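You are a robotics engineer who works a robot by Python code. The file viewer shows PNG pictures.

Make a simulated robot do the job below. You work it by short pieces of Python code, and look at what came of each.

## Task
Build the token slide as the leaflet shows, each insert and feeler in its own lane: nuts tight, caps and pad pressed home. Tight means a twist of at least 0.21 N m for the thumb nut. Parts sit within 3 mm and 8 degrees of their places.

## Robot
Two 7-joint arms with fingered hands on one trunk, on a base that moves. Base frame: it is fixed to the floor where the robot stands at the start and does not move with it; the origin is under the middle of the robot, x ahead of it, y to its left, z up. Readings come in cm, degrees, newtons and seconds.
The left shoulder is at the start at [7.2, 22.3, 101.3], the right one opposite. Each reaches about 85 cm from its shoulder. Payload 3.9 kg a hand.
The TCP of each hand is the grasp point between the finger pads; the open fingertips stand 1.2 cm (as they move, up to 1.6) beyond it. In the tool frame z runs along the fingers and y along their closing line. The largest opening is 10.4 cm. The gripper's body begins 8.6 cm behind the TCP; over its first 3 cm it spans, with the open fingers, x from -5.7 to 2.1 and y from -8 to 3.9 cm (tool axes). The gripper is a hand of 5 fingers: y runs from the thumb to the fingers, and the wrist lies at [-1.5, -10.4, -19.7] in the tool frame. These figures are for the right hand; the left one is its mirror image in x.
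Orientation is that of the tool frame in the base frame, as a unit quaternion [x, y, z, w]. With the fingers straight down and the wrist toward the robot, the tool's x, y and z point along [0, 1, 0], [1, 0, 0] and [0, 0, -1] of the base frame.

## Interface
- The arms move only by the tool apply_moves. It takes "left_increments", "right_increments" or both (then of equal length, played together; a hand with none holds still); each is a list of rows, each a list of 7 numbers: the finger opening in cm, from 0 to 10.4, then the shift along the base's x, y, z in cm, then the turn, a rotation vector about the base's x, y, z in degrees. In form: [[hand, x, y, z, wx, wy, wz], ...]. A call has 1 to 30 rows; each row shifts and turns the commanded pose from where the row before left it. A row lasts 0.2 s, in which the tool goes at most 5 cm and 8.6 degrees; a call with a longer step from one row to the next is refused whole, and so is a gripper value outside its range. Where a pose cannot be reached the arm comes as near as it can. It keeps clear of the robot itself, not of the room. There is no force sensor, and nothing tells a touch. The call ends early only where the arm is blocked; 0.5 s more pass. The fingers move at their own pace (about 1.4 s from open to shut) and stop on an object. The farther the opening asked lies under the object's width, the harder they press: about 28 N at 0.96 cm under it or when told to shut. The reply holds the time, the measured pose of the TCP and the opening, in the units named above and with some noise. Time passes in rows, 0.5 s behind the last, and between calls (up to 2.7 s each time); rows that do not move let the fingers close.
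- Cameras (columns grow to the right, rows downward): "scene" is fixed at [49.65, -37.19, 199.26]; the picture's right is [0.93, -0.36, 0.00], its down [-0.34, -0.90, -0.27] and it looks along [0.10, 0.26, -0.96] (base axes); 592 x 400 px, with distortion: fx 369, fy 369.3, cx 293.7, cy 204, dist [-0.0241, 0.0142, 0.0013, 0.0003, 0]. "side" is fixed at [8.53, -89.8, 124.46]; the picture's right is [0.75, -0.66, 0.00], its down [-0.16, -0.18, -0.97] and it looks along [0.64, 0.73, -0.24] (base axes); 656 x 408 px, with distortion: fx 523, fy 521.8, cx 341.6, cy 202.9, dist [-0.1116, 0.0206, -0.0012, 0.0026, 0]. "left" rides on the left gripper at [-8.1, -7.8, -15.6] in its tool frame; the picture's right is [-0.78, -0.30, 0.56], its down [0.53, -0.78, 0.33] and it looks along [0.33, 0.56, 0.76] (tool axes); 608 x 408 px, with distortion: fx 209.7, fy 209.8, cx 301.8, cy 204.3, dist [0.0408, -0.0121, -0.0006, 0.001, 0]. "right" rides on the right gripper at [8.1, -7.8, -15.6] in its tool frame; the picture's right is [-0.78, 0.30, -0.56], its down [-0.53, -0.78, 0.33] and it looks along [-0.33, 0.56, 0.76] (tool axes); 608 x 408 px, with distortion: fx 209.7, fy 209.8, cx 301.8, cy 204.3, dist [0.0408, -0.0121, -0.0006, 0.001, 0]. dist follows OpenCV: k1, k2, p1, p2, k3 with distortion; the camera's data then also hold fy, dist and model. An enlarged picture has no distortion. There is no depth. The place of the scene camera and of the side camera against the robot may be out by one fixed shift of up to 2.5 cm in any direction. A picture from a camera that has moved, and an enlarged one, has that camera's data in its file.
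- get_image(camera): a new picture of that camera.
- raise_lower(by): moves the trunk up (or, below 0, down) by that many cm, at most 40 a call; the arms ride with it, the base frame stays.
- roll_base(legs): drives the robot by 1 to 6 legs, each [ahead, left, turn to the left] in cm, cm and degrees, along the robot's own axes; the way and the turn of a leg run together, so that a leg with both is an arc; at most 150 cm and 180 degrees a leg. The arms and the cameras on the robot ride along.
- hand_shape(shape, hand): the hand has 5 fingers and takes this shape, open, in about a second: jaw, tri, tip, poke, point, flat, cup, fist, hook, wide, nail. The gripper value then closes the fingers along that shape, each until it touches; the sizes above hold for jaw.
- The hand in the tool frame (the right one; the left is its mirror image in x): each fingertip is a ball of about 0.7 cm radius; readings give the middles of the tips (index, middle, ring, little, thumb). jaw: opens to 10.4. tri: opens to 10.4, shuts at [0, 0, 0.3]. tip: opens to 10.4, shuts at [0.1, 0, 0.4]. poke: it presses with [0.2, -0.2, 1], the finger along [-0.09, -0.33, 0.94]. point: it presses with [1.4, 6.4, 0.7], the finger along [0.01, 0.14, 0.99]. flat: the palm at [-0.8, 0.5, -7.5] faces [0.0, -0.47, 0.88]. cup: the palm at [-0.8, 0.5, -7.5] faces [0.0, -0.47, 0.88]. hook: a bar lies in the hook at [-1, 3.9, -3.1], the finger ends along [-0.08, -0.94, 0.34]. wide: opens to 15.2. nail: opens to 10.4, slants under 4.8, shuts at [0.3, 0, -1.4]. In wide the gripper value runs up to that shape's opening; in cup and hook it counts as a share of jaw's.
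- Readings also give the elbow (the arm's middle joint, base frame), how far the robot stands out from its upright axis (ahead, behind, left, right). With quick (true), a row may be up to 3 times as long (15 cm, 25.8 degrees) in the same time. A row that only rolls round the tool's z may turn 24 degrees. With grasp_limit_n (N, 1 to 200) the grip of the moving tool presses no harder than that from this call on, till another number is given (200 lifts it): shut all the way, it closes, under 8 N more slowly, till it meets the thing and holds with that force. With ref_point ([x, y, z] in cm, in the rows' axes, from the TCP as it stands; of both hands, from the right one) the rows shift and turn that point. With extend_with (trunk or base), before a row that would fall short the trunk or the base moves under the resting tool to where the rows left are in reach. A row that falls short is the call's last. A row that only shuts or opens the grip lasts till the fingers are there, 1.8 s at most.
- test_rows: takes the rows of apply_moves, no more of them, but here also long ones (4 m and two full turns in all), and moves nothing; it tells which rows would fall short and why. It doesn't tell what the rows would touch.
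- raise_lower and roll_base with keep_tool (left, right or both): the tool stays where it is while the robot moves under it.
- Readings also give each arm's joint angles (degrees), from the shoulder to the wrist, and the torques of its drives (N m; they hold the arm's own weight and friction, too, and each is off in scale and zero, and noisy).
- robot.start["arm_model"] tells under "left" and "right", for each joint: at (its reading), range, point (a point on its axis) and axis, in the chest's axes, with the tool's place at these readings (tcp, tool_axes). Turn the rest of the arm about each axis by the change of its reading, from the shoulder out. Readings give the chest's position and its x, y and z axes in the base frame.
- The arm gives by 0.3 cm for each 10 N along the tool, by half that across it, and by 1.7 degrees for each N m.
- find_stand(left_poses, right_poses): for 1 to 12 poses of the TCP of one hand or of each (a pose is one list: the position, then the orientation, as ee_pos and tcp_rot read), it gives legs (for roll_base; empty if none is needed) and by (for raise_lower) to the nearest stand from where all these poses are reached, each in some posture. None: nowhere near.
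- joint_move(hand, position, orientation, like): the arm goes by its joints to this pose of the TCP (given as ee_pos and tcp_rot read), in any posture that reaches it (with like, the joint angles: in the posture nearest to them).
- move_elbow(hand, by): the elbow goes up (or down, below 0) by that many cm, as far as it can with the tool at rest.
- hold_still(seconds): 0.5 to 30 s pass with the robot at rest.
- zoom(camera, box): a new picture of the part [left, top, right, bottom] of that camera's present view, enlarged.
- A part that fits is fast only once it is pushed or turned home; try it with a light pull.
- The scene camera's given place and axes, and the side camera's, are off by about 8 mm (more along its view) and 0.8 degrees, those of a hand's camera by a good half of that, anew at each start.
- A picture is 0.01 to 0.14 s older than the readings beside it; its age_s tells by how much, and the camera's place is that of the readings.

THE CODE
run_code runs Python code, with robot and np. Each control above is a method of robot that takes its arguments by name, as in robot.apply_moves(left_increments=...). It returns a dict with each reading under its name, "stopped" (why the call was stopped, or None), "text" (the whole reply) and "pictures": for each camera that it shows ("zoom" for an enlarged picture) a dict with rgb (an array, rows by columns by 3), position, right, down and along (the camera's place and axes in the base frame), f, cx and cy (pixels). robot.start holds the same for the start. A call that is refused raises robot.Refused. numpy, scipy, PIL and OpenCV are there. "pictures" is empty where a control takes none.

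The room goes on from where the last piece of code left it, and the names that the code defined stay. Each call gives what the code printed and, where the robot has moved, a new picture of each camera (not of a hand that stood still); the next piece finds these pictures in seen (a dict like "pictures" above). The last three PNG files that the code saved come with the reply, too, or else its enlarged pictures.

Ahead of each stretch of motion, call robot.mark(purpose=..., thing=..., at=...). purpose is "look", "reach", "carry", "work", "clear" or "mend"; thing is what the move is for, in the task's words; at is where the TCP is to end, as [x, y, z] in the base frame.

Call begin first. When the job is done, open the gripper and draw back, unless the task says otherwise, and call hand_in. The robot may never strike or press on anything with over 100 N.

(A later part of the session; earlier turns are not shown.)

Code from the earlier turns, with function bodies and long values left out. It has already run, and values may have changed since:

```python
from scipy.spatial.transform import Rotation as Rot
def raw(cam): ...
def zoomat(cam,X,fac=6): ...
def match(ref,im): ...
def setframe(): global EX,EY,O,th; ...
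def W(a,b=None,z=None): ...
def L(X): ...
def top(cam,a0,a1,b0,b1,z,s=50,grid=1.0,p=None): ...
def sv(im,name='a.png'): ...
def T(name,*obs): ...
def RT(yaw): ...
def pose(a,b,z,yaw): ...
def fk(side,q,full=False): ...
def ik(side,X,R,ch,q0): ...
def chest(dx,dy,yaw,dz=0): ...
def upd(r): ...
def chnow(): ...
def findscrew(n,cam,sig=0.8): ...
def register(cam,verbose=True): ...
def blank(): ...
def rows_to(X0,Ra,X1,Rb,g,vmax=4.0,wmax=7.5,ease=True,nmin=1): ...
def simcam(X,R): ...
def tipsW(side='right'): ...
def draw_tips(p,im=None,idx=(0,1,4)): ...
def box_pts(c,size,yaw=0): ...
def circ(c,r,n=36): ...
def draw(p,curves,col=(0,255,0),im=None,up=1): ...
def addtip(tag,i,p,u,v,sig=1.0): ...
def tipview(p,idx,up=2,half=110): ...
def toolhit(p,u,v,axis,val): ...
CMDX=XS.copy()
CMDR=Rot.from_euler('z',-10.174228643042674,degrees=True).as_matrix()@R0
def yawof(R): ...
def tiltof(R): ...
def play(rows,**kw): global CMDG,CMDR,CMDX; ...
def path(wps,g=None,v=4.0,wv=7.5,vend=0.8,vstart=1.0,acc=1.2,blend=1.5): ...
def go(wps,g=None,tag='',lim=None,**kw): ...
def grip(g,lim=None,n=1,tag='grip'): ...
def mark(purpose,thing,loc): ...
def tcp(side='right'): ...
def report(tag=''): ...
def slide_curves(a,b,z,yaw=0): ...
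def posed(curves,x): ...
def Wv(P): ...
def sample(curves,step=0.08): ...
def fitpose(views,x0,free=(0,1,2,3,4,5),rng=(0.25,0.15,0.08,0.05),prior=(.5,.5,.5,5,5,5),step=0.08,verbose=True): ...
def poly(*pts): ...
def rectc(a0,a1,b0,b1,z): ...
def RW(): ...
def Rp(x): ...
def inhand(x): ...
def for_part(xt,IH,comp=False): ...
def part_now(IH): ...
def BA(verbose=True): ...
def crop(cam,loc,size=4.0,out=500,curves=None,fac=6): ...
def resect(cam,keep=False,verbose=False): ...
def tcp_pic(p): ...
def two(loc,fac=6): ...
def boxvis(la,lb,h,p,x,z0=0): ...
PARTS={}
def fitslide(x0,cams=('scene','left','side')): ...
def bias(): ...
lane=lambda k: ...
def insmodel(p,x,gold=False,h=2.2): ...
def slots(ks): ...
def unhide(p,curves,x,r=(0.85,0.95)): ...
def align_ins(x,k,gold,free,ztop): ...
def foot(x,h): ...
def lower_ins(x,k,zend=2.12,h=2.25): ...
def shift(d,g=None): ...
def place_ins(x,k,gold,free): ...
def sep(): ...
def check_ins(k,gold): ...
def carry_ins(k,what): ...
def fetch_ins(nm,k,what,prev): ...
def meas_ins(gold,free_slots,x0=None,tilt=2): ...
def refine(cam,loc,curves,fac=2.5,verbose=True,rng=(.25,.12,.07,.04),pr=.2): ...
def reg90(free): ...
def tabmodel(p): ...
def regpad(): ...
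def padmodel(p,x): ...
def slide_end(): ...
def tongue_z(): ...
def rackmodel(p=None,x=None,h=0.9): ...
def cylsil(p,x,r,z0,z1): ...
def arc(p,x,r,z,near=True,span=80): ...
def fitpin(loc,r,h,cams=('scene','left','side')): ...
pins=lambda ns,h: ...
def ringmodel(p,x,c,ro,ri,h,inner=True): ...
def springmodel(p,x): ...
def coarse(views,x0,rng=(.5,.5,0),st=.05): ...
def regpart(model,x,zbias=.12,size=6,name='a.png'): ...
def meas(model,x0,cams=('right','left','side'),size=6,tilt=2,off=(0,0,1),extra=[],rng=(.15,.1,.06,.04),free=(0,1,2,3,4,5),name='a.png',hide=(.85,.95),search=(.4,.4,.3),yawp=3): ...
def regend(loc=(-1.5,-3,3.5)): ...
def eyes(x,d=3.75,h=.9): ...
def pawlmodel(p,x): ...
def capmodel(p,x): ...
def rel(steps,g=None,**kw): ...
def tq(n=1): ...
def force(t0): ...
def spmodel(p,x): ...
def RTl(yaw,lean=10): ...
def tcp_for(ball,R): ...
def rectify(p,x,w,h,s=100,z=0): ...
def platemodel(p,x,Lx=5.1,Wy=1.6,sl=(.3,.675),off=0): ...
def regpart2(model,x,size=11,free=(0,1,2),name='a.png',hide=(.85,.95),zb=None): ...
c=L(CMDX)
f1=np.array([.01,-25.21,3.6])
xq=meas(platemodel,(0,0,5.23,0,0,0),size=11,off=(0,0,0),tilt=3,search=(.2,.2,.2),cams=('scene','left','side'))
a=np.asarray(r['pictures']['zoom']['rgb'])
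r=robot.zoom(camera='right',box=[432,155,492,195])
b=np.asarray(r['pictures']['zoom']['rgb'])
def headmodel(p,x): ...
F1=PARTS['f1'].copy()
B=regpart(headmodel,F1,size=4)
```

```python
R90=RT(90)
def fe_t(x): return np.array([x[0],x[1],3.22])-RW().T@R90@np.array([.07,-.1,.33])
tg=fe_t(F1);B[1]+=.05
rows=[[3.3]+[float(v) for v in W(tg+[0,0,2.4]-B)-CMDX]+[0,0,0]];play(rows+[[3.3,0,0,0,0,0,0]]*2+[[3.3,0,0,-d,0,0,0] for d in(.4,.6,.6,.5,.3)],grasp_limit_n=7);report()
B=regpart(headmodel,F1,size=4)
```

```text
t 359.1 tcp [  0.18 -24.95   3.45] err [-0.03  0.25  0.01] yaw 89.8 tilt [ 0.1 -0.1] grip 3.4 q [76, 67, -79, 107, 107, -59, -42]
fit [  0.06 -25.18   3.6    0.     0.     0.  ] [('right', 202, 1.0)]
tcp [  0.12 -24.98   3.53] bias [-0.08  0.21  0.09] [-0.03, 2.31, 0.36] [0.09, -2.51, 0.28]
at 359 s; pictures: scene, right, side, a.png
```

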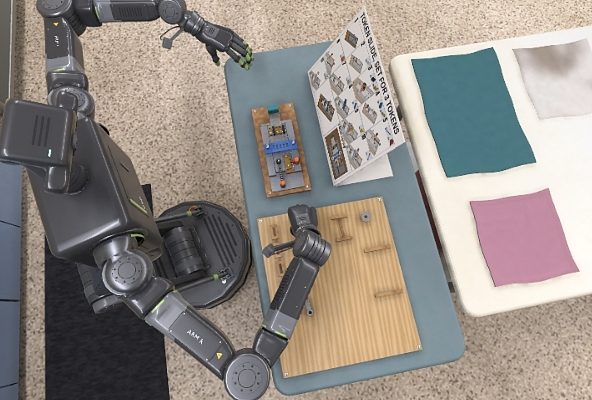

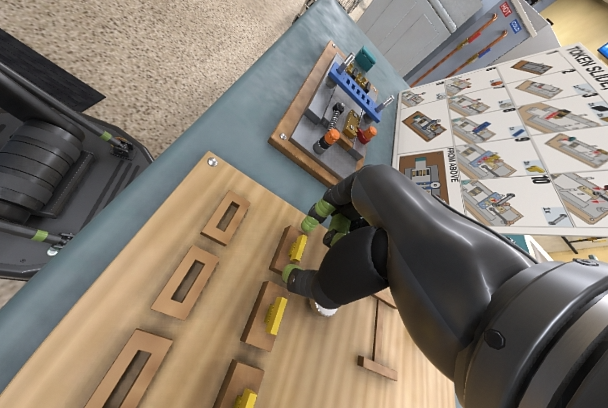

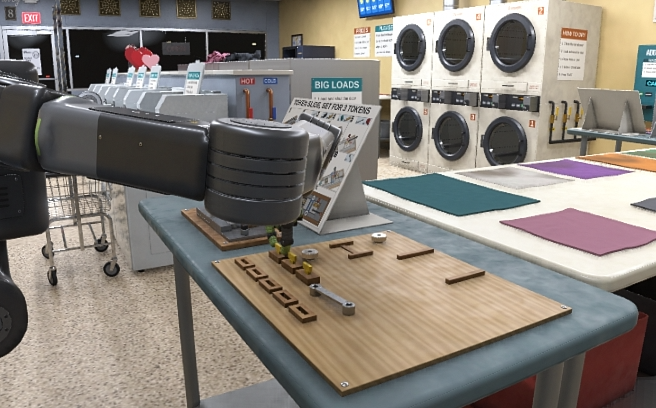

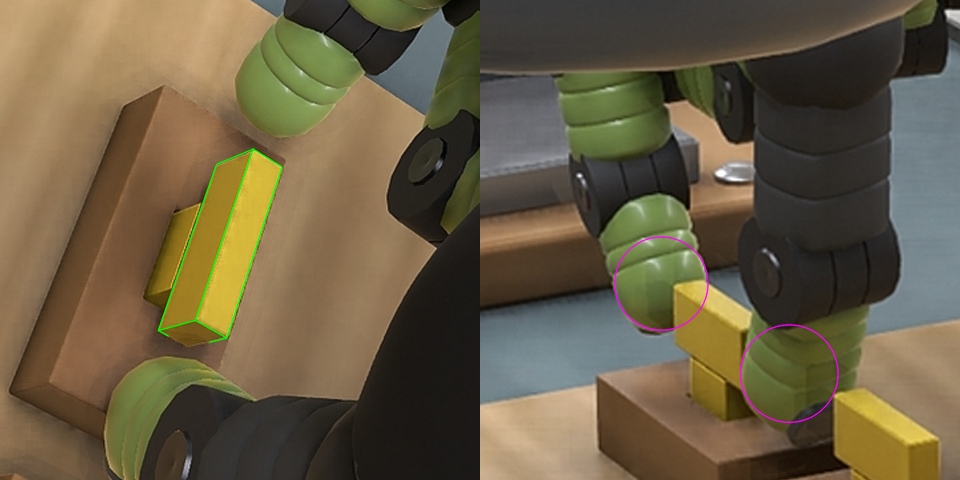

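```python
rel([(-.05,-.12,0)],g=3.3);grip(0,lim=7);print(sep())
def feelmodel(p,x,sw=.48,sl=1.2,H=2.75):
    cs=headmodel(p,x)
    R=Rot.from_euler('xyz',x[3:],degrees=True).as_matrix();c=R.T@(L(p['position'])-np.array(x[:3]));sa=np.sign(c[0]);sb=np.sign(c[1]);A,Bq=sw/2,sl/2
    cs+=poly((sa*A,-Bq,-1.15),(sa*A,-Bq,-H),(sa*A,Bq,-H),(sa*A,Bq,-1.15))+poly((sa*A,sb*Bq,-H),(-sa*A,sb*Bq,-H),(-sa*A,sb*Bq,-1.5))
    return cs
def slotc(a): return rectc(a+xq[0]-.3,a+xq[0]+.3,xq[1]-.675,xq[1]+.675,5.23)
def carry_fe(a):
    B=np.array([-.1,.12,.1]);tg=np.array([a+.06,xq[1]+.1,8.32])
    mark('carry','feeler',(a,0,6.2))
    c=L(CMDX)
    go([(c+[0,0,2.6],90),(np.array([a*.7,-17,9.2]),90),(tg-B+[0,-4,1.0],90),(tg-B+[0,0,.7],90),(tg-B,90)],v=3.5,vstart=.5,acc=.8,vend=.35,blend=1.2)
if 1.7<sep()<2.3:
    carry_fe(1.05);regend()
    x=meas(feelmodel,np.r_[L(tcp()[0])+[-.06,-.1,.05],0,0,0],size=6,off=(0,0,-1.8),extra=slotc(1.05),search=(.3,.3,.3),tilt=3)
```

```text
grip t 361.2 tcp [  0.26 -25.17   3.45] err [0.11 0.14 0.  ] yaw 89.9 tilt [ 0.  -0.1] grip 2.33 q [76, 67, -79, 107, 107, -59, -42]
  tips [[0.09, 1.8, 0.31], [-0.8, -0.51, -5.27], [-2.48, -0.79, -6.12], [-3.63, -0.85, -6.65], [0.08, -1.78, 0.25]]
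2.18
 t 364.8 tcp [1.18 0.36 8.16] err [-0.03  0.32 -0.06] yaw 89.8 tilt [ 0.  -0.1] grip 2.33 q [88, 27, -84, 89, 96, -58, -15]
resect right 6 ['S1', 'S2', 'S4', 'L3', 'L6', 'L11'] pn [-0.13 -0.04  0.09] [-0.03  0.01  0.03] rms 0.35
fit [ 0.88  0.38  8.51 -2.   -0.81 -2.72] [('right', 165, 0.93), ('left', 149, 0.87), ('side', 110, 0.83)]
tcp [1.06 0.3  8.25] bias [-0.15  0.26  0.03]
at 365 s; pictures: scene, right, side, a.png
```

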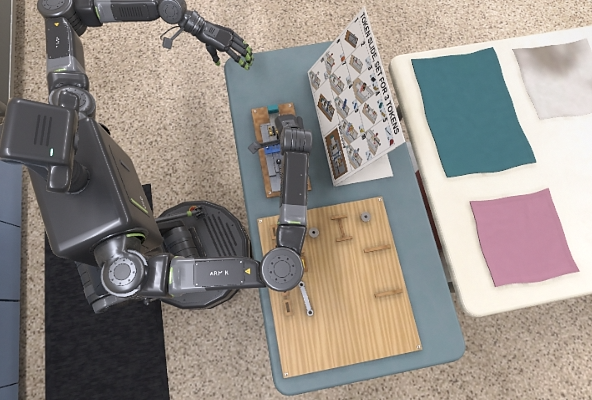

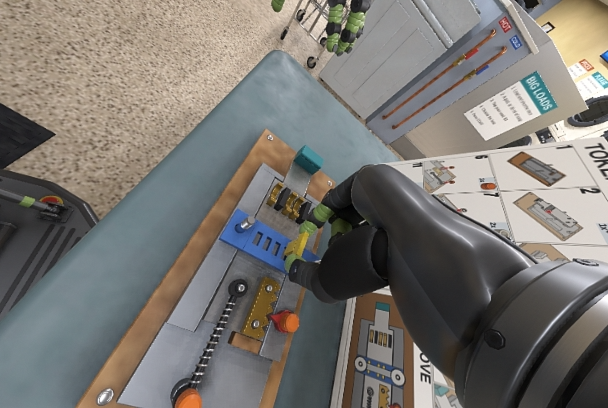

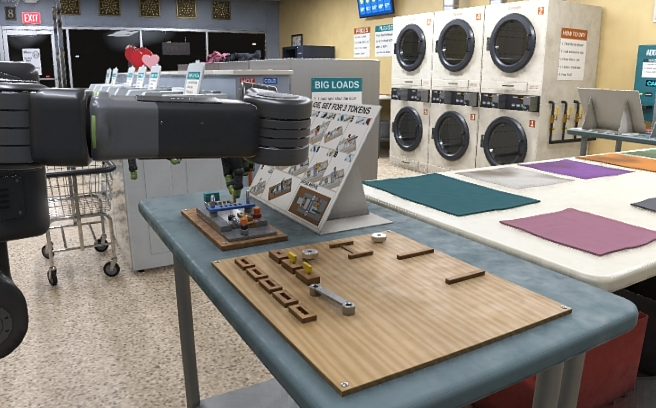

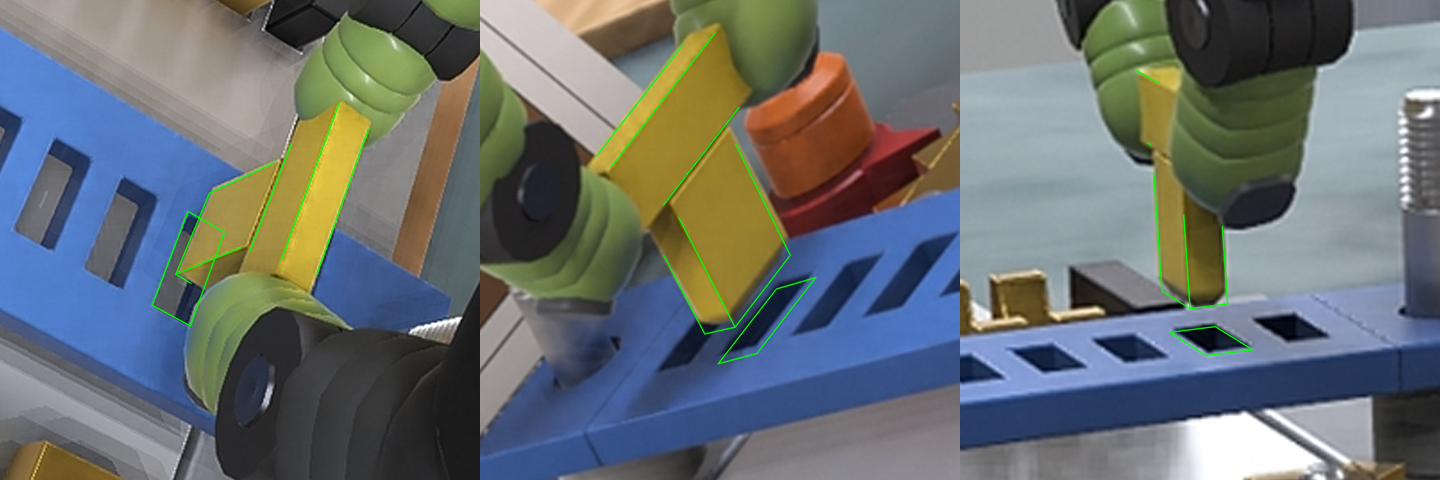

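```python
def feelmodel(p,x,sw=.48,sl=1.2,H=2.72):
    cs=headmodel(p,x)
    R=Rot.from_euler('xyz',x[3:],degrees=True).as_matrix();c=R.T@(L(p['position'])-np.array(x[:3]));sa=np.sign(c[0]);sb=np.sign(c[1]);A,Bq=sw/2,sl/2
    cs+=poly((sa*A,-Bq,-1.15),(sa*A,-Bq,-H+.15))+poly((sa*A,Bq,-H+.15),(sa*A,Bq,-1.15))+poly((-sa*A,sb*Bq,-H+.15),(-sa*A,sb*Bq,-1.5))
    return cs
def measplate():
    return meas(platemodel,xq,size=9,off=(0,0,0),tilt=1,search=None,rng=(.08,.05,.04),free=(0,1,2,5),name='b.png')
xq=measplate();xq[3:5]=0
x=meas(feelmodel,x,size=6,off=(0,0,-1.8),extra=slotc(1.05),search=None,tilt=3)
def slot_at(a): return posed([np.array([[a,0,0.]])],xq)[0][0]
IH=inhand(x);s_=slot_at(1.05)
go([for_part((s_[0],s_[1],5.23+2.72+.2,0,0,xq[5]),IH,comp=True)],v=.3,vend=.25,vstart=.25);regend()
x=meas(feelmodel,part_now(IH),size=6,off=(0,0,-1.8),extra=slotc(1.05),search=(.15,.15,.15),tilt=3);print('foot off',(foot(x,2.72)-s_).round(2))
```

```text
fit [-0.03  0.03  5.27 -0.23  0.54  0.01] [('right', 809, 0.97), ('left', 464, 0.85), ('side', 881, 0.72)]
tcp [1.06 0.3  8.25] bias [-0.15  0.26  0.03]
fit [ 0.89  0.38  8.49 -2.23 -0.44 -2.89] [('right', 151, 0.99), ('left', 125, 0.8), ('side', 75, 0.97)]
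tcp [1.06 0.3  8.25] bias [-0.15  0.26  0.03]
 t 365.8 tcp [ 1.19 -0.03  7.88] err [-0.15  0.25  0.01] yaw 93.0 tilt [ 0.7 -2.3] grip 2.32 q [86, 28, -82, 88, 99, -58, -22]
resect right 5 ['S1', 'S4', 'L3', 'L6', 'L11'] pn [ 0.03 -0.08  0.07] [ 0.06 -0.14 -0.36] rms 0.41
fit [ 1.12 -0.05  8.2  -0.24 -0.49  2.41] [('right', 139, 0.94), ('left', 128, 0.83), ('side', 148, 0.94)]
tcp [ 1.24 -0.1   7.95] bias [-0.1   0.18  0.08]
foot off [ 0.13 -0.09  0.2 ]
at 366 s; pictures: scene, right, side, b.png, a.png
```

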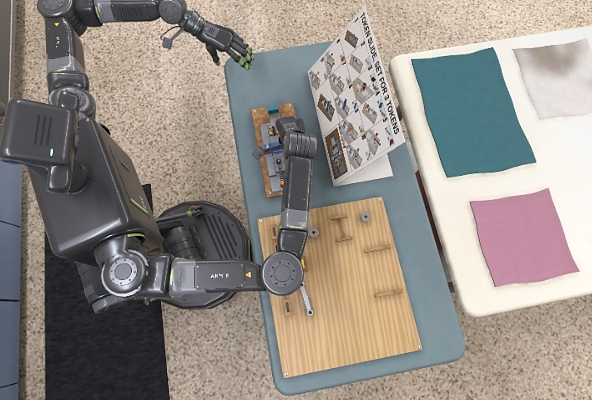

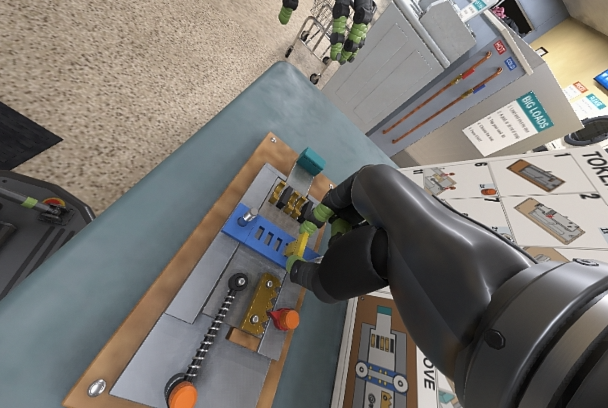

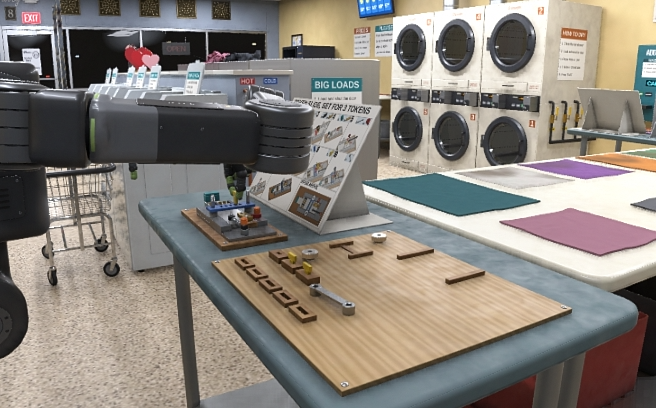

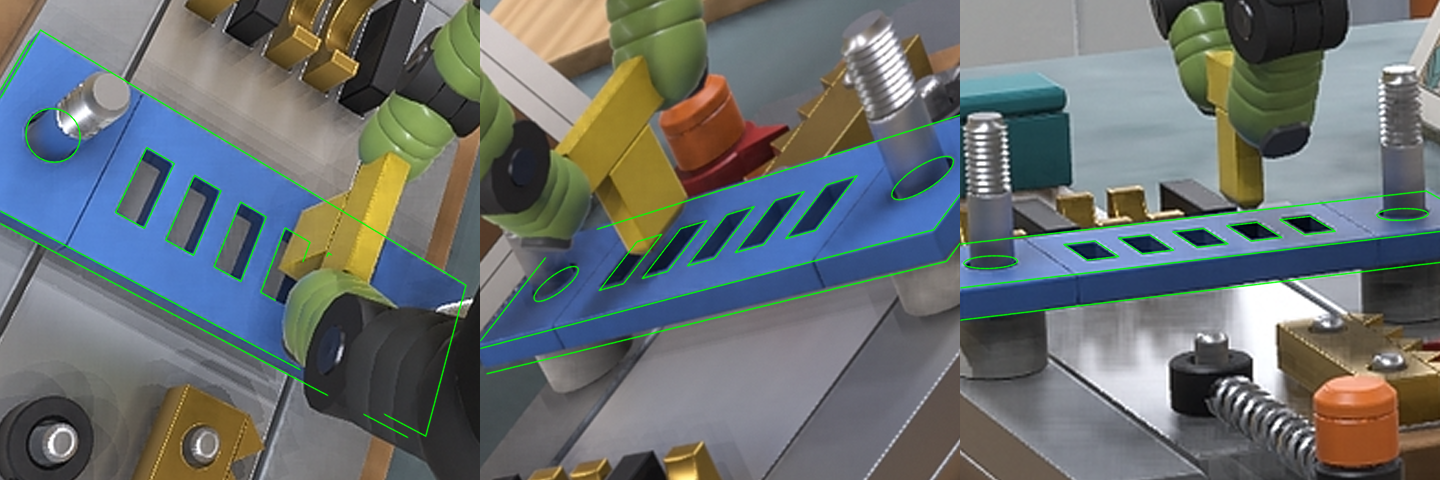

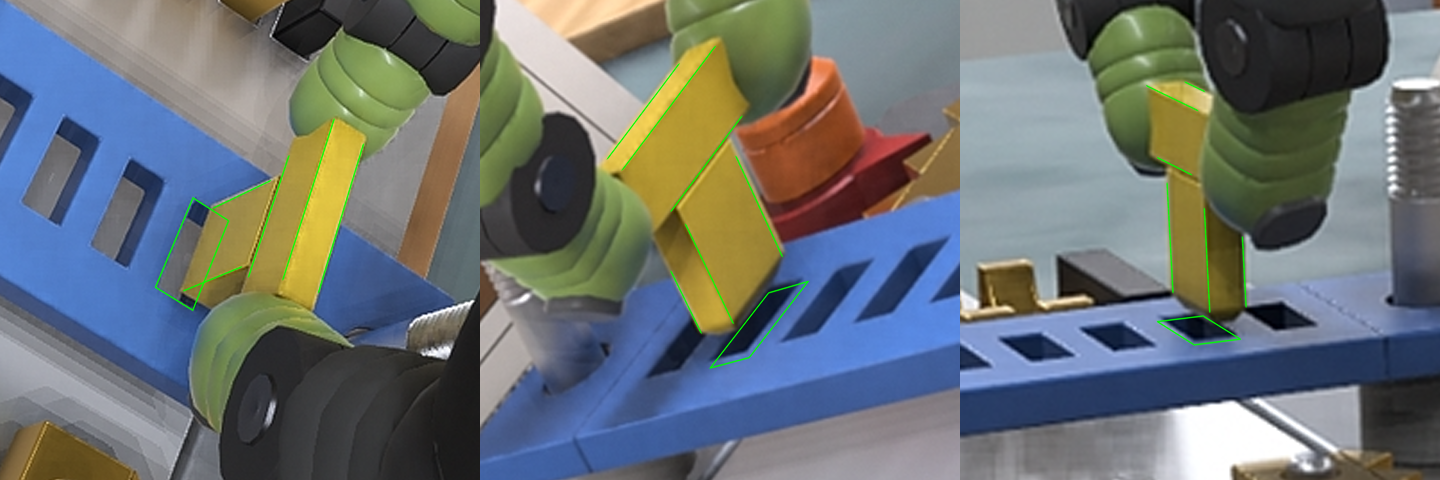

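```python
IH=inhand(x)
rel([(-.12,.08,0),(0,0,-.15),(0,0,-.15),(0,0,-.2),(0,0,-.2)]);report();regend()
x=meas(feelmodel,np.r_[s_[:2],7.5,0,0,0],size=6,off=(0,0,-1.5),extra=slotc(1.05),search=(.15,.15,.4),tilt=3);print('foot off',(foot(x,2.72)-s_).round(2),sep())
```

```text
t 367.1 tcp [1.25 0.04 7.18] err [0.03 0.24 0.  ] yaw 93.0 tilt [ 0.5 -2.3] grip 2.32 q [86, 28, -82, 88, 98, -57, -22]
resect right 5 ['S1', 'S4', 'L3', 'L6', 'L11'] pn [-0.14 -0.05  0.08] [-0.02  0.02 -0.12] rms 0.25
fit [ 1.01  0.01  7.52 -0.43 -0.12  2.86] [('right', 139, 0.96), ('left', 108, 0.83), ('side', 131, 0.91)]
tcp [ 1.12 -0.04  7.26] bias [-0.1   0.16  0.09]
foot off [-0.01 -0.04 -0.47] 1.9200000000000004
at 367 s; pictures: scene, right, side, a.png
```

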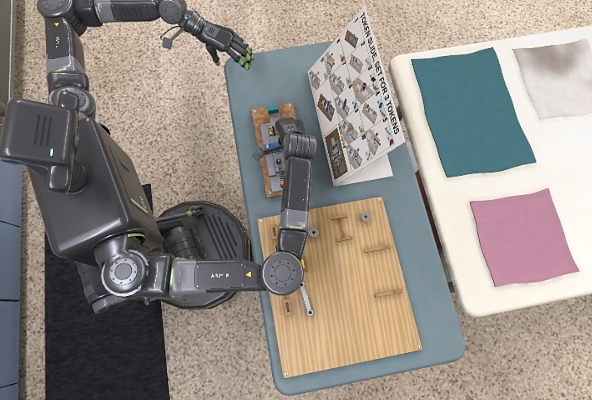

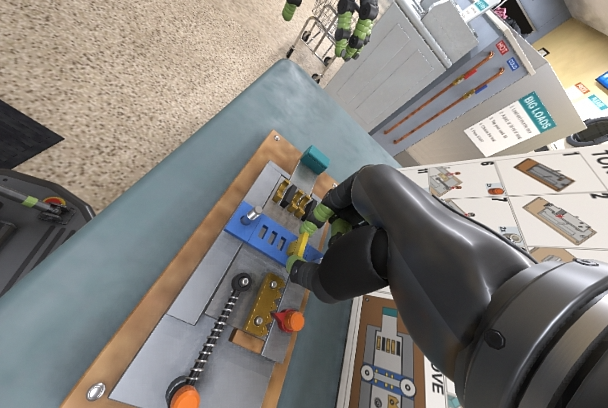

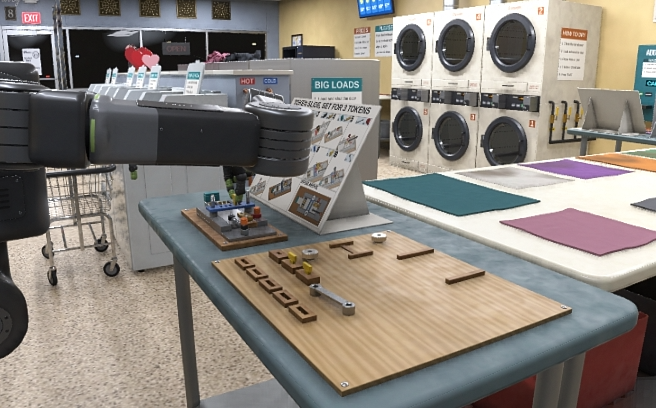

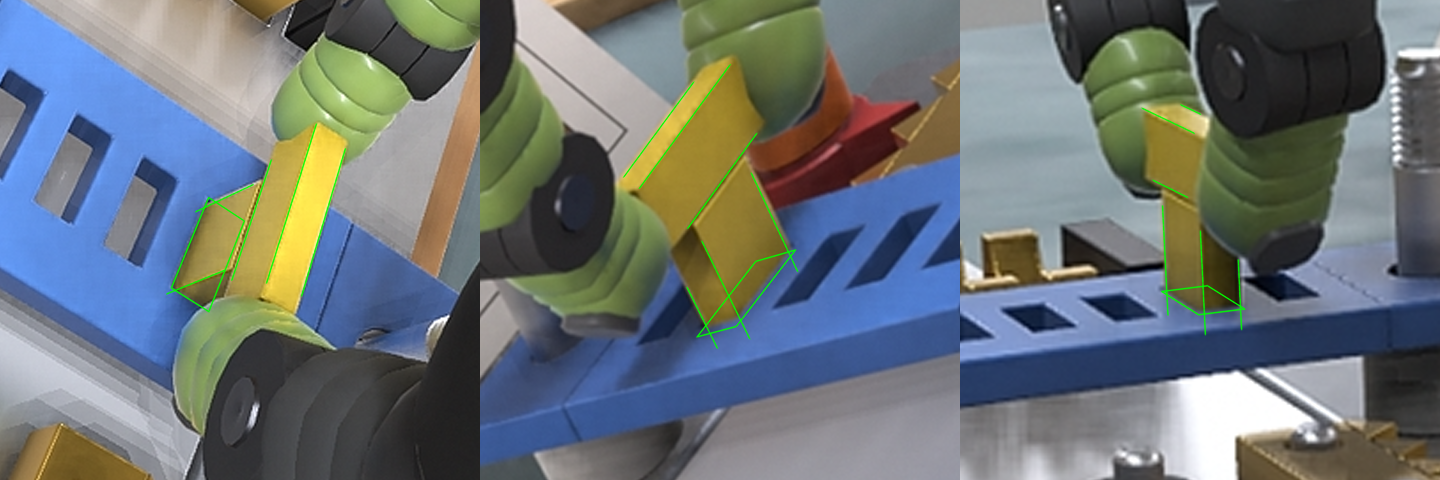

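```python
def fe_finish_and_fetch(x,key):
    global B
    d=L(tcp()[0])[2]-6.33
    rel([(0,.02,-d*.3),(0,0,-d*.35),(0,0,-d*.35)]);mark('clear','feeler',L(CMDX)+[0,0,2])
    play([[3.2,0,0,0,0,0,0]]*2)
    if key is None: return
    F=PARTS[key];tg=fe_t(F);B=np.array([-.1,.12,.1]);c=L(CMDX)
    mark('reach','feeler',tg)
    go([(np.r_[c[:2],8.2],CMDR,3.2),((c[0]*.7,-5,8.6),90,3.3),(tg-B+[0,2,3.6],90,3.3),(tg-B+[0,0,1.8],90,3.3)],vend=.4,vstart=.6,acc=1.0,blend=1.2,v=3.8)
    B=regpart(headmodel,F,size=4,name='b.png')
fe_finish_and_fetch(x,'f2')
resect('left');raw('scene')
y=meas(headmodel,np.r_[s_[:2],6.13,0,0,0],size=7,off=(0,0,-.5),cams=('scene','left','side'),search=(.1,.1,.4))
```

```text
t 373.6 tcp [  0.16 -30.42   5.45] err [-0.02  0.31  0.2 ] yaw 89.9 tilt [-0.2  0.1] grip 3.46 q [82, 75, -82, 107, 114, -63, -49]
fit [  0.17 -30.76   3.6    0.     0.     0.  ] [('right', 184, 0.98)]
tcp [  0.01 -30.38   5.39] bias [-0.17  0.35  0.14] [-0.03, 2.43, 0.39] [-0.02, -2.39, 0.2]
fit [ 1.08  0.1   6.2  -0.51 -1.78  1.2 ] [('scene', 205, 0.8), ('left', 172, 0.98), ('side', 0, nan)]
tcp [  0.01 -30.38   5.39] bias [-0.17  0.35  0.14]
at 374 s; pictures: scene, right, side, b.png, a.png
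```

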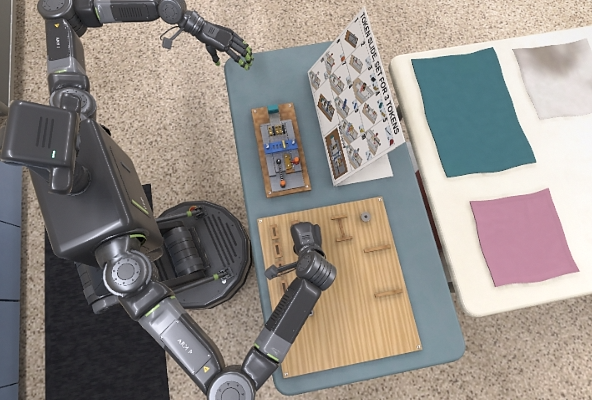

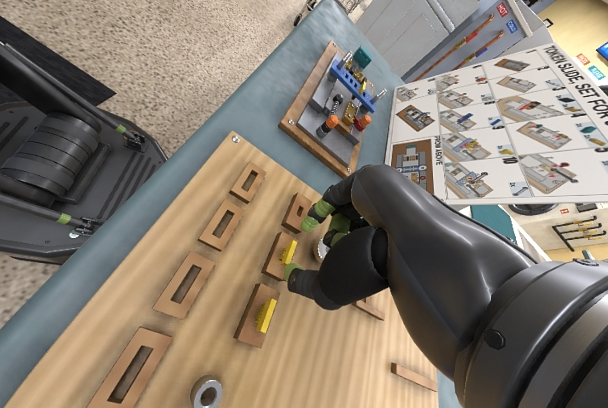

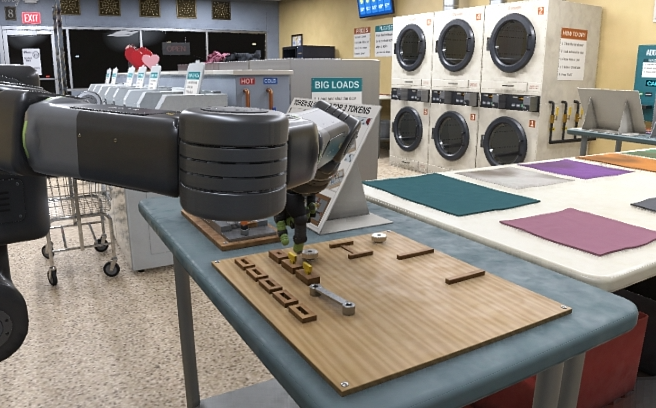

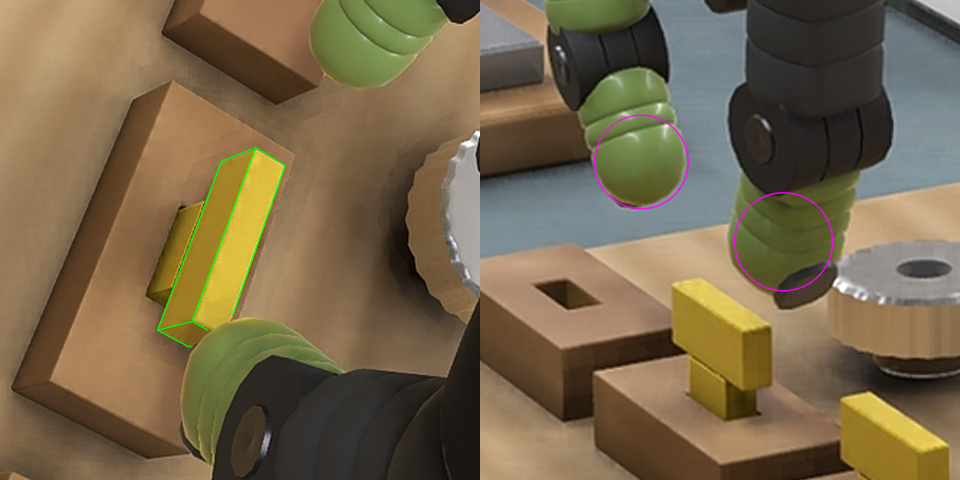

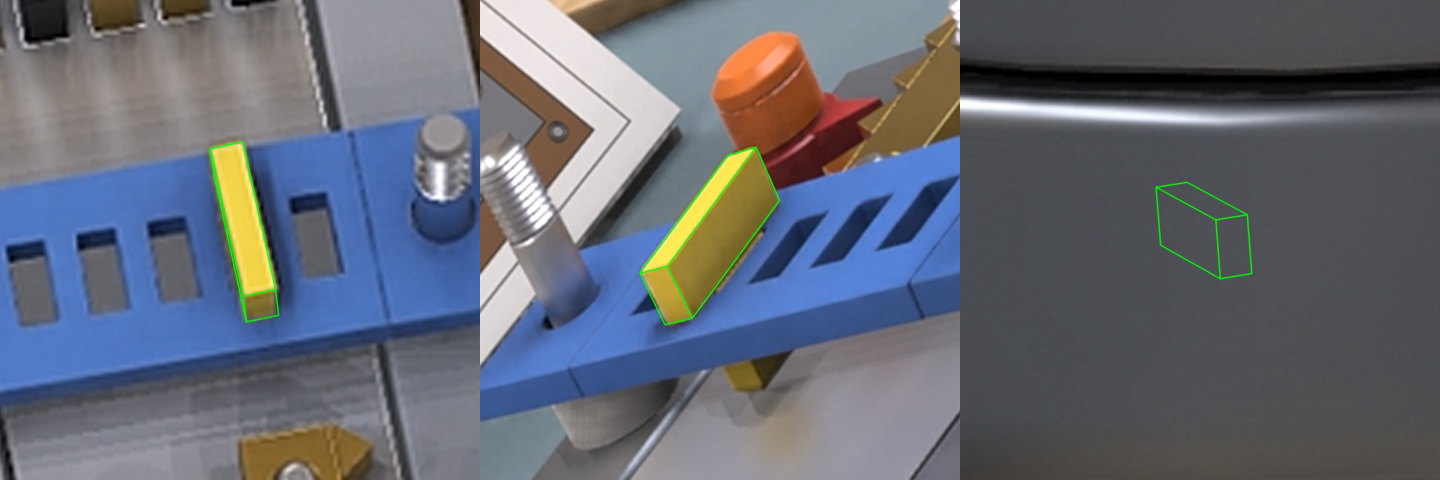

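```python
def take_fe(key,a):
    global x,s_
    tg=fe_t(PARTS[key])+[0,0,.08]
    go([(tg-B+[0,0,.6],90,3.2),(tg-B,90,3.2)],v=.6,vend=.3,vstart=.45)
    grip(0,lim=7);print(sep())
    if not 1.7<sep()<2.4: return
    Bc=np.array([-.12,.24,.05]);s_=slot_at(a);tg=np.array([s_[0]+.13,s_[1]-.03,8.2])
    mark('carry','feeler',(a,0,6.3));c=L(CMDX)
    go([(c+[0,0,2.6],90),(np.array([a*.7,-17,9.3]),90),(tg-Bc+[0,-4,1.3],90),(tg-Bc+[0,0,1.0],90),(tg-Bc,90)],v=3.5,vstart=.5,acc=.8,vend=.35,blend=1.2)
    regend()
    x=meas(feelmodel,np.r_[L(tcp()[0])+[-.12,0,.12],0,0,0],size=6,off=(0,0,-1.8),extra=slotc(a),search=(.3,.3,.3),tilt=3);print('foot off',(foot(x,2.72)-s_).round(2))
take_fe('f2',0)
```

```text
t 374.9 tcp [  0.12 -30.7    3.65] err [-0.14  0.26  0.17] yaw 90.0 tilt [-0.2  0. ] grip 3.35 q [80, 75, -83, 107, 114, -61, -51]
grip t 376.1 tcp [  0.14 -30.68   3.64] err [-0.12  0.28  0.15] yaw 90.0 tilt [-0.1  0. ] grip 2.22 q [80, 75, -83, 106, 114, -61, -51]
  tips [[0.12, 1.58, 0.43], [-0.94, -0.36, -4.93], [-2.47, -0.79, -5.85], [-3.63, -0.77, -6.34], [-0.01, -1.83, 0.33]]
2.0100000000000002
 t 380.2 tcp [ 0.02 -0.09  8.3 ] err [-0.2   0.15  0.15] yaw 89.9 tilt [-0.1  0.1] grip 1.91 q [88, 28, -84, 92, 94, -58, -13]
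resect right 5 ['S1', 'S4', 'L3', 'L6', 'L11'] pn [0.02 0.02 0.08] [-0.03 -0.06  0.02] rms 0.40
fit [-0.14 -0.06  8.41 -1.12 -0.36 -1.75] [('right', 149, 0.98), ('left', 118, 0.95), ('side', 103, 0.88)]
tcp [ 0.03 -0.06  8.38] bias [-0.19  0.17  0.23]
foot off [-0.1  -0.15  0.42]
at 380 s; pictures: scene, right, side, a.png
```

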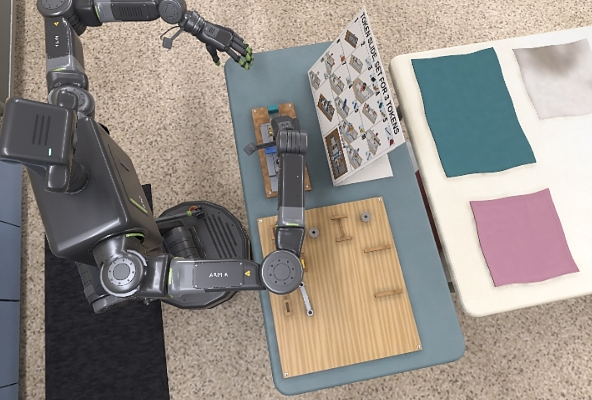

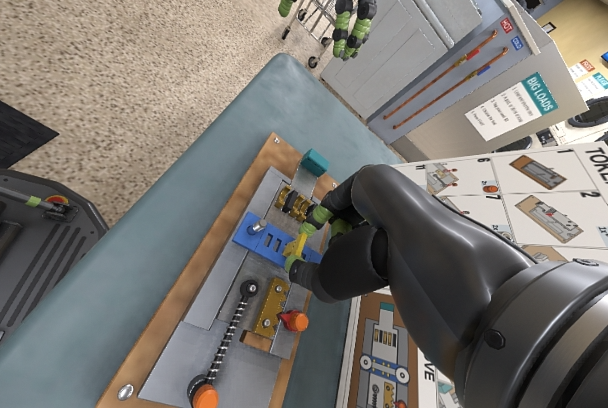

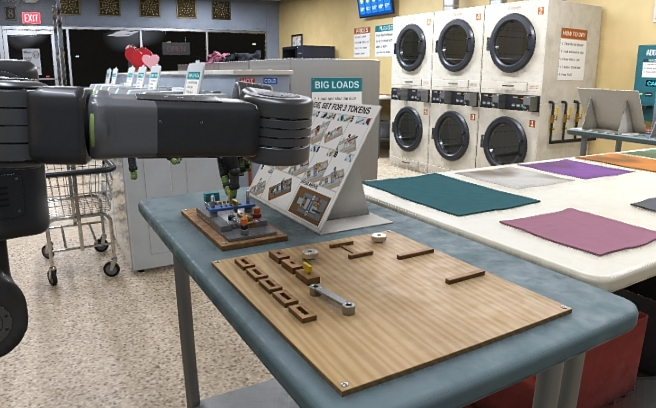

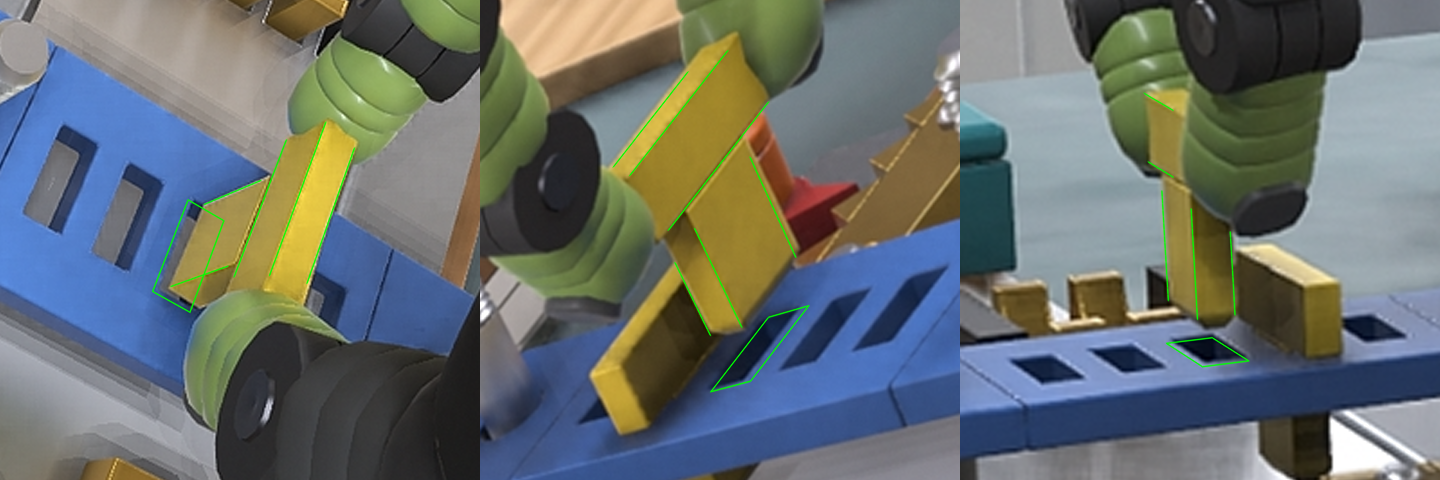

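```python
def fe_align(a,h=.15):
    global x
    f_=foot(x,2.72);d=s_-f_;rel([(d[0],d[1],d[2]+h)]);report();regend()
    x=meas(feelmodel,x+np.r_[d[0],d[1],d[2]+h,0,0,0],size=6,off=(0,0,-1.8),extra=slotc(a),search=(.15,.15,.15),tilt=3);o=foot(x,2.72)-s_;print('foot off',o.round(2));return o
def fe_enter(a):
    global x
    d=s_-foot(x,2.72)
    rel([(d[0],d[1],-.05),(0,0,-.15),(0,0,-.15),(0,0,-.2),(0,0,-.2)]);report();regend()
    x=meas(feelmodel,np.r_[s_[:2],x[2]-.72,0,0,0],size=6,off=(0,0,-1.5),extra=slotc(a),search=(.15,.15,.4),tilt=3);o=foot(x,2.72)-s_;print('foot off',o.round(2),sep());return o
o=fe_align(0)
if np.abs(o[:2]).max()<.13: o=fe_enter(0)
```

```text
t 380.7 tcp [0.12 0.14 8.01] err [-0.2   0.23  0.13] yaw 90.0 tilt [-0.1  0.1] grip 1.97 q [88, 28, -84, 91, 94, -58, -13]
resect right 5 ['S1', 'S4', 'L3', 'L6', 'L11'] pn [-0.04 -0.14  0.14] [ 0.02 -0.04 -0.11] rms 0.38
fit [-0.06  0.03  8.16 -1.66 -0.29 -1.32] [('right', 127, 0.98), ('left', 126, 0.9), ('side', 116, 0.91)]
tcp [ 0.1  -0.01  8.15] bias [-0.22  0.08  0.27]
foot off [-0.01 -0.08  0.17]
 t 382.0 tcp [ 0.26 -0.03  7.19] err [-0.07 -0.03  0.06] yaw 90.0 tilt [-0.1  0.1] grip 1.98 q [87, 28, -84, 91, 94, -57, -14]
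resect right 3 ['S1', 'L3', 'L6'] pn [-0.05  0.09  0.15] [ 0.08 -0.03 -0.01] rms 0.36
refine right [-0.028  0.006 -0.024]
fit [ 0.08  0.02  7.4  -1.39  0.32  1.41] [('right', 130, 0.93), ('left', 109, 0.67), ('side', 77, 0.92)]
tcp [0.22 0.05 7.37] bias [-0.11  0.05  0.24]
foot off [ 0.1  -0.08 -0.6 ] 2.0400000000000005
at 382 s; pictures: scene, right, side, a.png
```

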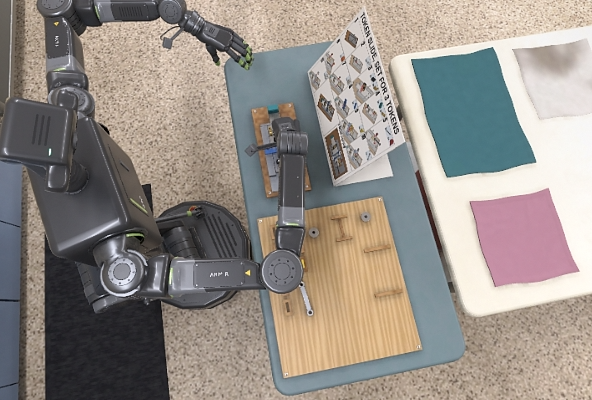

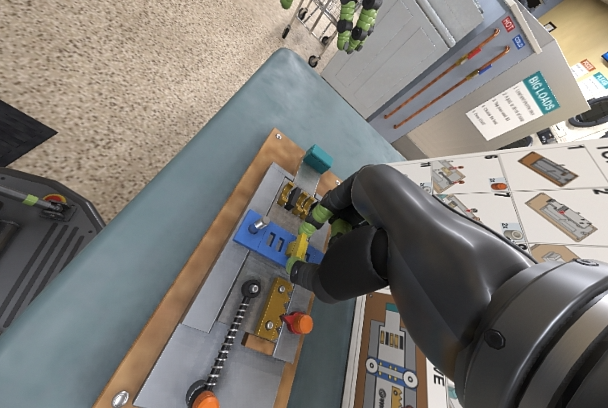

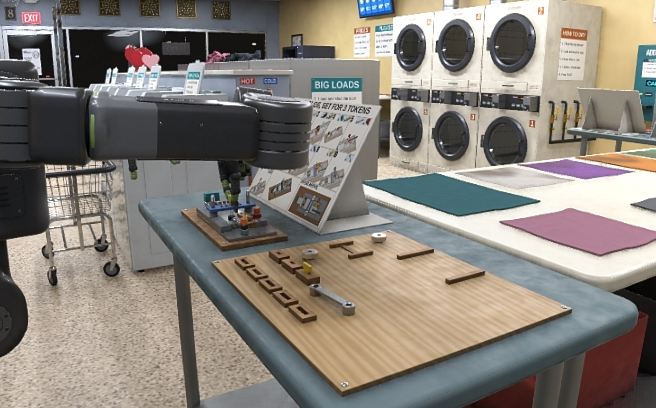

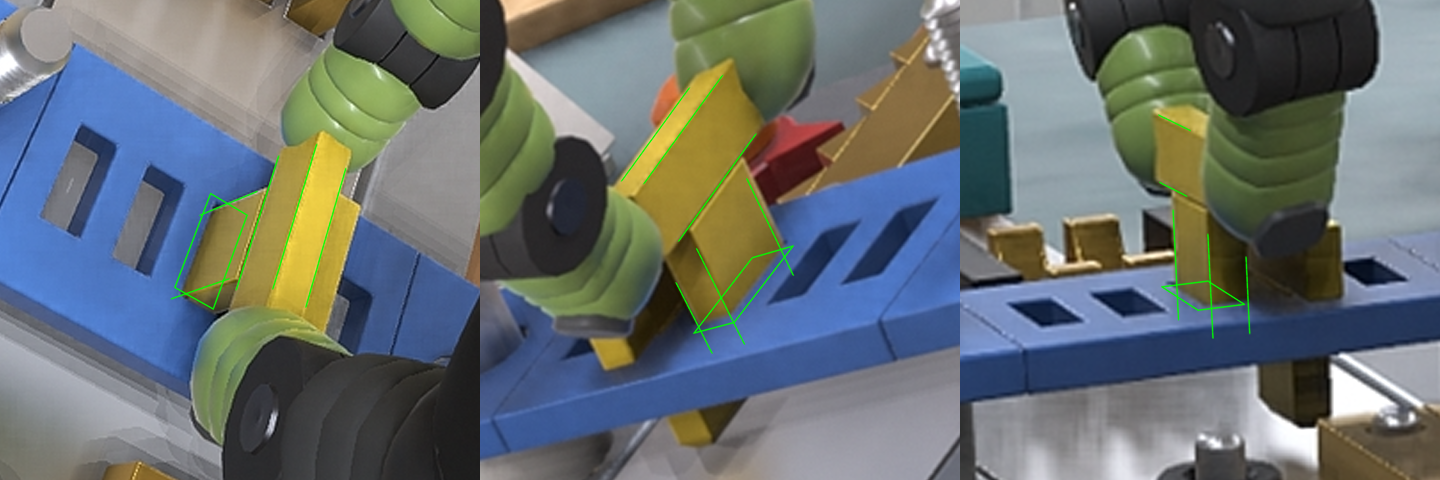

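```python
rel([(-.06,0,-.1)]);raw('right')
fe_finish_and_fetch(x,'f3')
resect('left');raw('scene');raw('side')
xq=meas(platemodel,xq,size=9,off=(0,0,0),tilt=1,search=None,rng=(.12,.07,.04),free=(0,1,2,5),cams=('scene','left'))
```

```text
t 388.9 tcp [  0.11 -35.95   5.36] err [-0.07  0.28  0.11] yaw 90.1 tilt [-0.2  0. ] grip 3.35 q [77, 81, -77, 104, 118, -67, -59]
fit [  0.11 -36.1    3.6    0.     0.     0.  ] [('right', 183, 0.98)]
tcp [  0.   -36.06   5.37] bias [-0.18  0.17  0.12] [-0.06, 2.35, 0.43] [-0.01, -2.59, 0.33]
fit [-0.05  0.09  5.27  0.    0.    0.  ] [('scene', 1192, 0.72), ('left', 578, 0.69)]
tcp [  0.   -36.06   5.37] bias [-0.18  0.17  0.12]
at 389 s; pictures: scene, right, side, b.png, a.png
```

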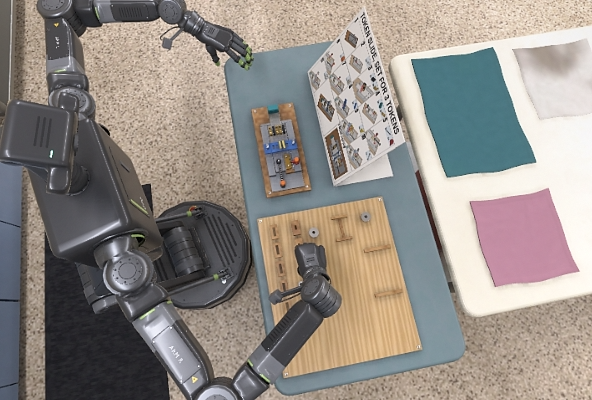

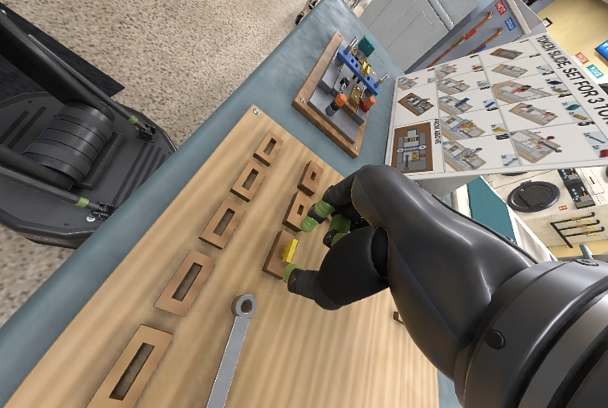

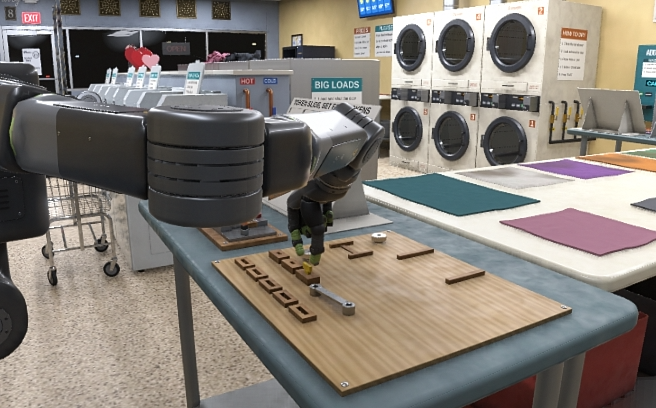

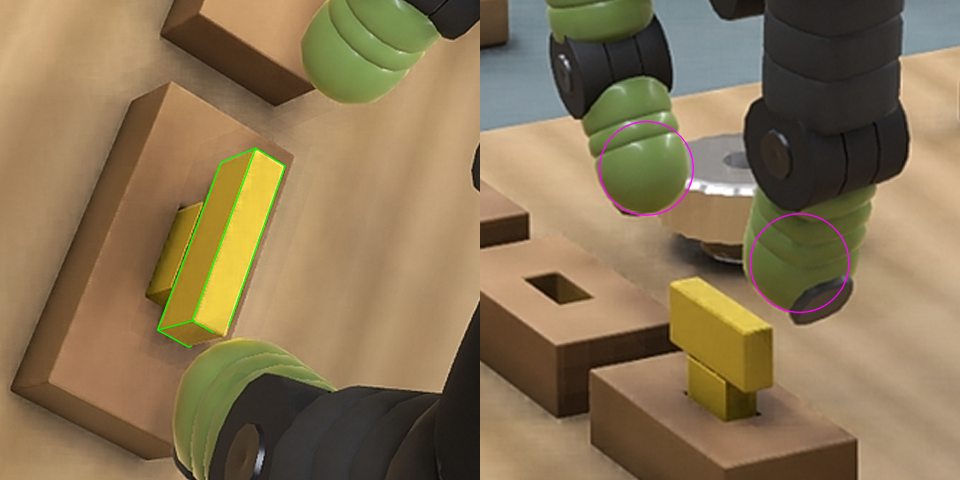

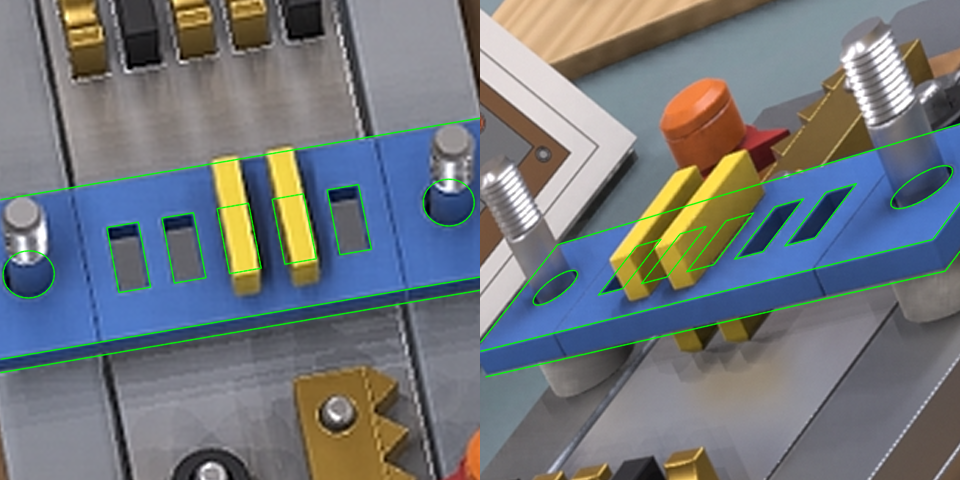

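```python
take_fe('f3',-2.1)
xq=measplate();s_=slot_at(-2.1);print('foot off',(foot(x,2.72)-s_).round(2))
```

```text
t 390.0 tcp [  0.16 -35.97   3.61] err [-0.09  0.3   0.1 ] yaw 89.9 tilt [-0.1 -0. ] grip 3.29 q [74, 81, -78, 104, 118, -64, -60]
grip t 391.4 tcp [  0.14 -35.96   3.59] err [-0.11  0.32  0.08] yaw 89.9 tilt [-0.1 -0. ] grip 1.84 q [74, 81, -78, 104, 118, -64, -60]
  tips [[0.02, 1.63, 0.42], [-0.84, -0.27, -5.13], [-2.42, -0.63, -5.89], [-3.53, -0.83, -6.64], [-0.05, -1.92, 0.23]]
2.15
 t 395.7 tcp [-1.93  0.04  8.19] err [-0.03  0.22  0.04] yaw 89.9 tilt [-0.2  0.2] grip 2.07 q [89, 29, -84, 97, 92, -58, -8]
resect right 3 ['S1', 'L3', 'L6'] pn [-0.15  0.06  0.04] [0.03 0.01 0.02] rms 0.27
refine right [-0.022  0.011 -0.022]
fit [-2.1  -0.05  8.29 -0.43  0.61  0.93] [('right', 157, 0.93), ('left', 123, 0.87), ('side', 89, 0.94)]
tcp [-2.07  0.06  8.26] bias [-0.17  0.25  0.11]
foot off [ 0.02 -0.15  0.3 ]
fit [-0.04  0.08  5.26  0.    0.   -0.13] [('right', 511, 0.93), ('left', 485, 0.8), ('side', 919, 0.9)]
tcp [-2.07  0.06  8.26] bias [-0.17  0.25  0.11]
foot off [ 0.01 -0.15  0.31]
at 396 s; pictures: scene, right, side, a.png, b.png
```

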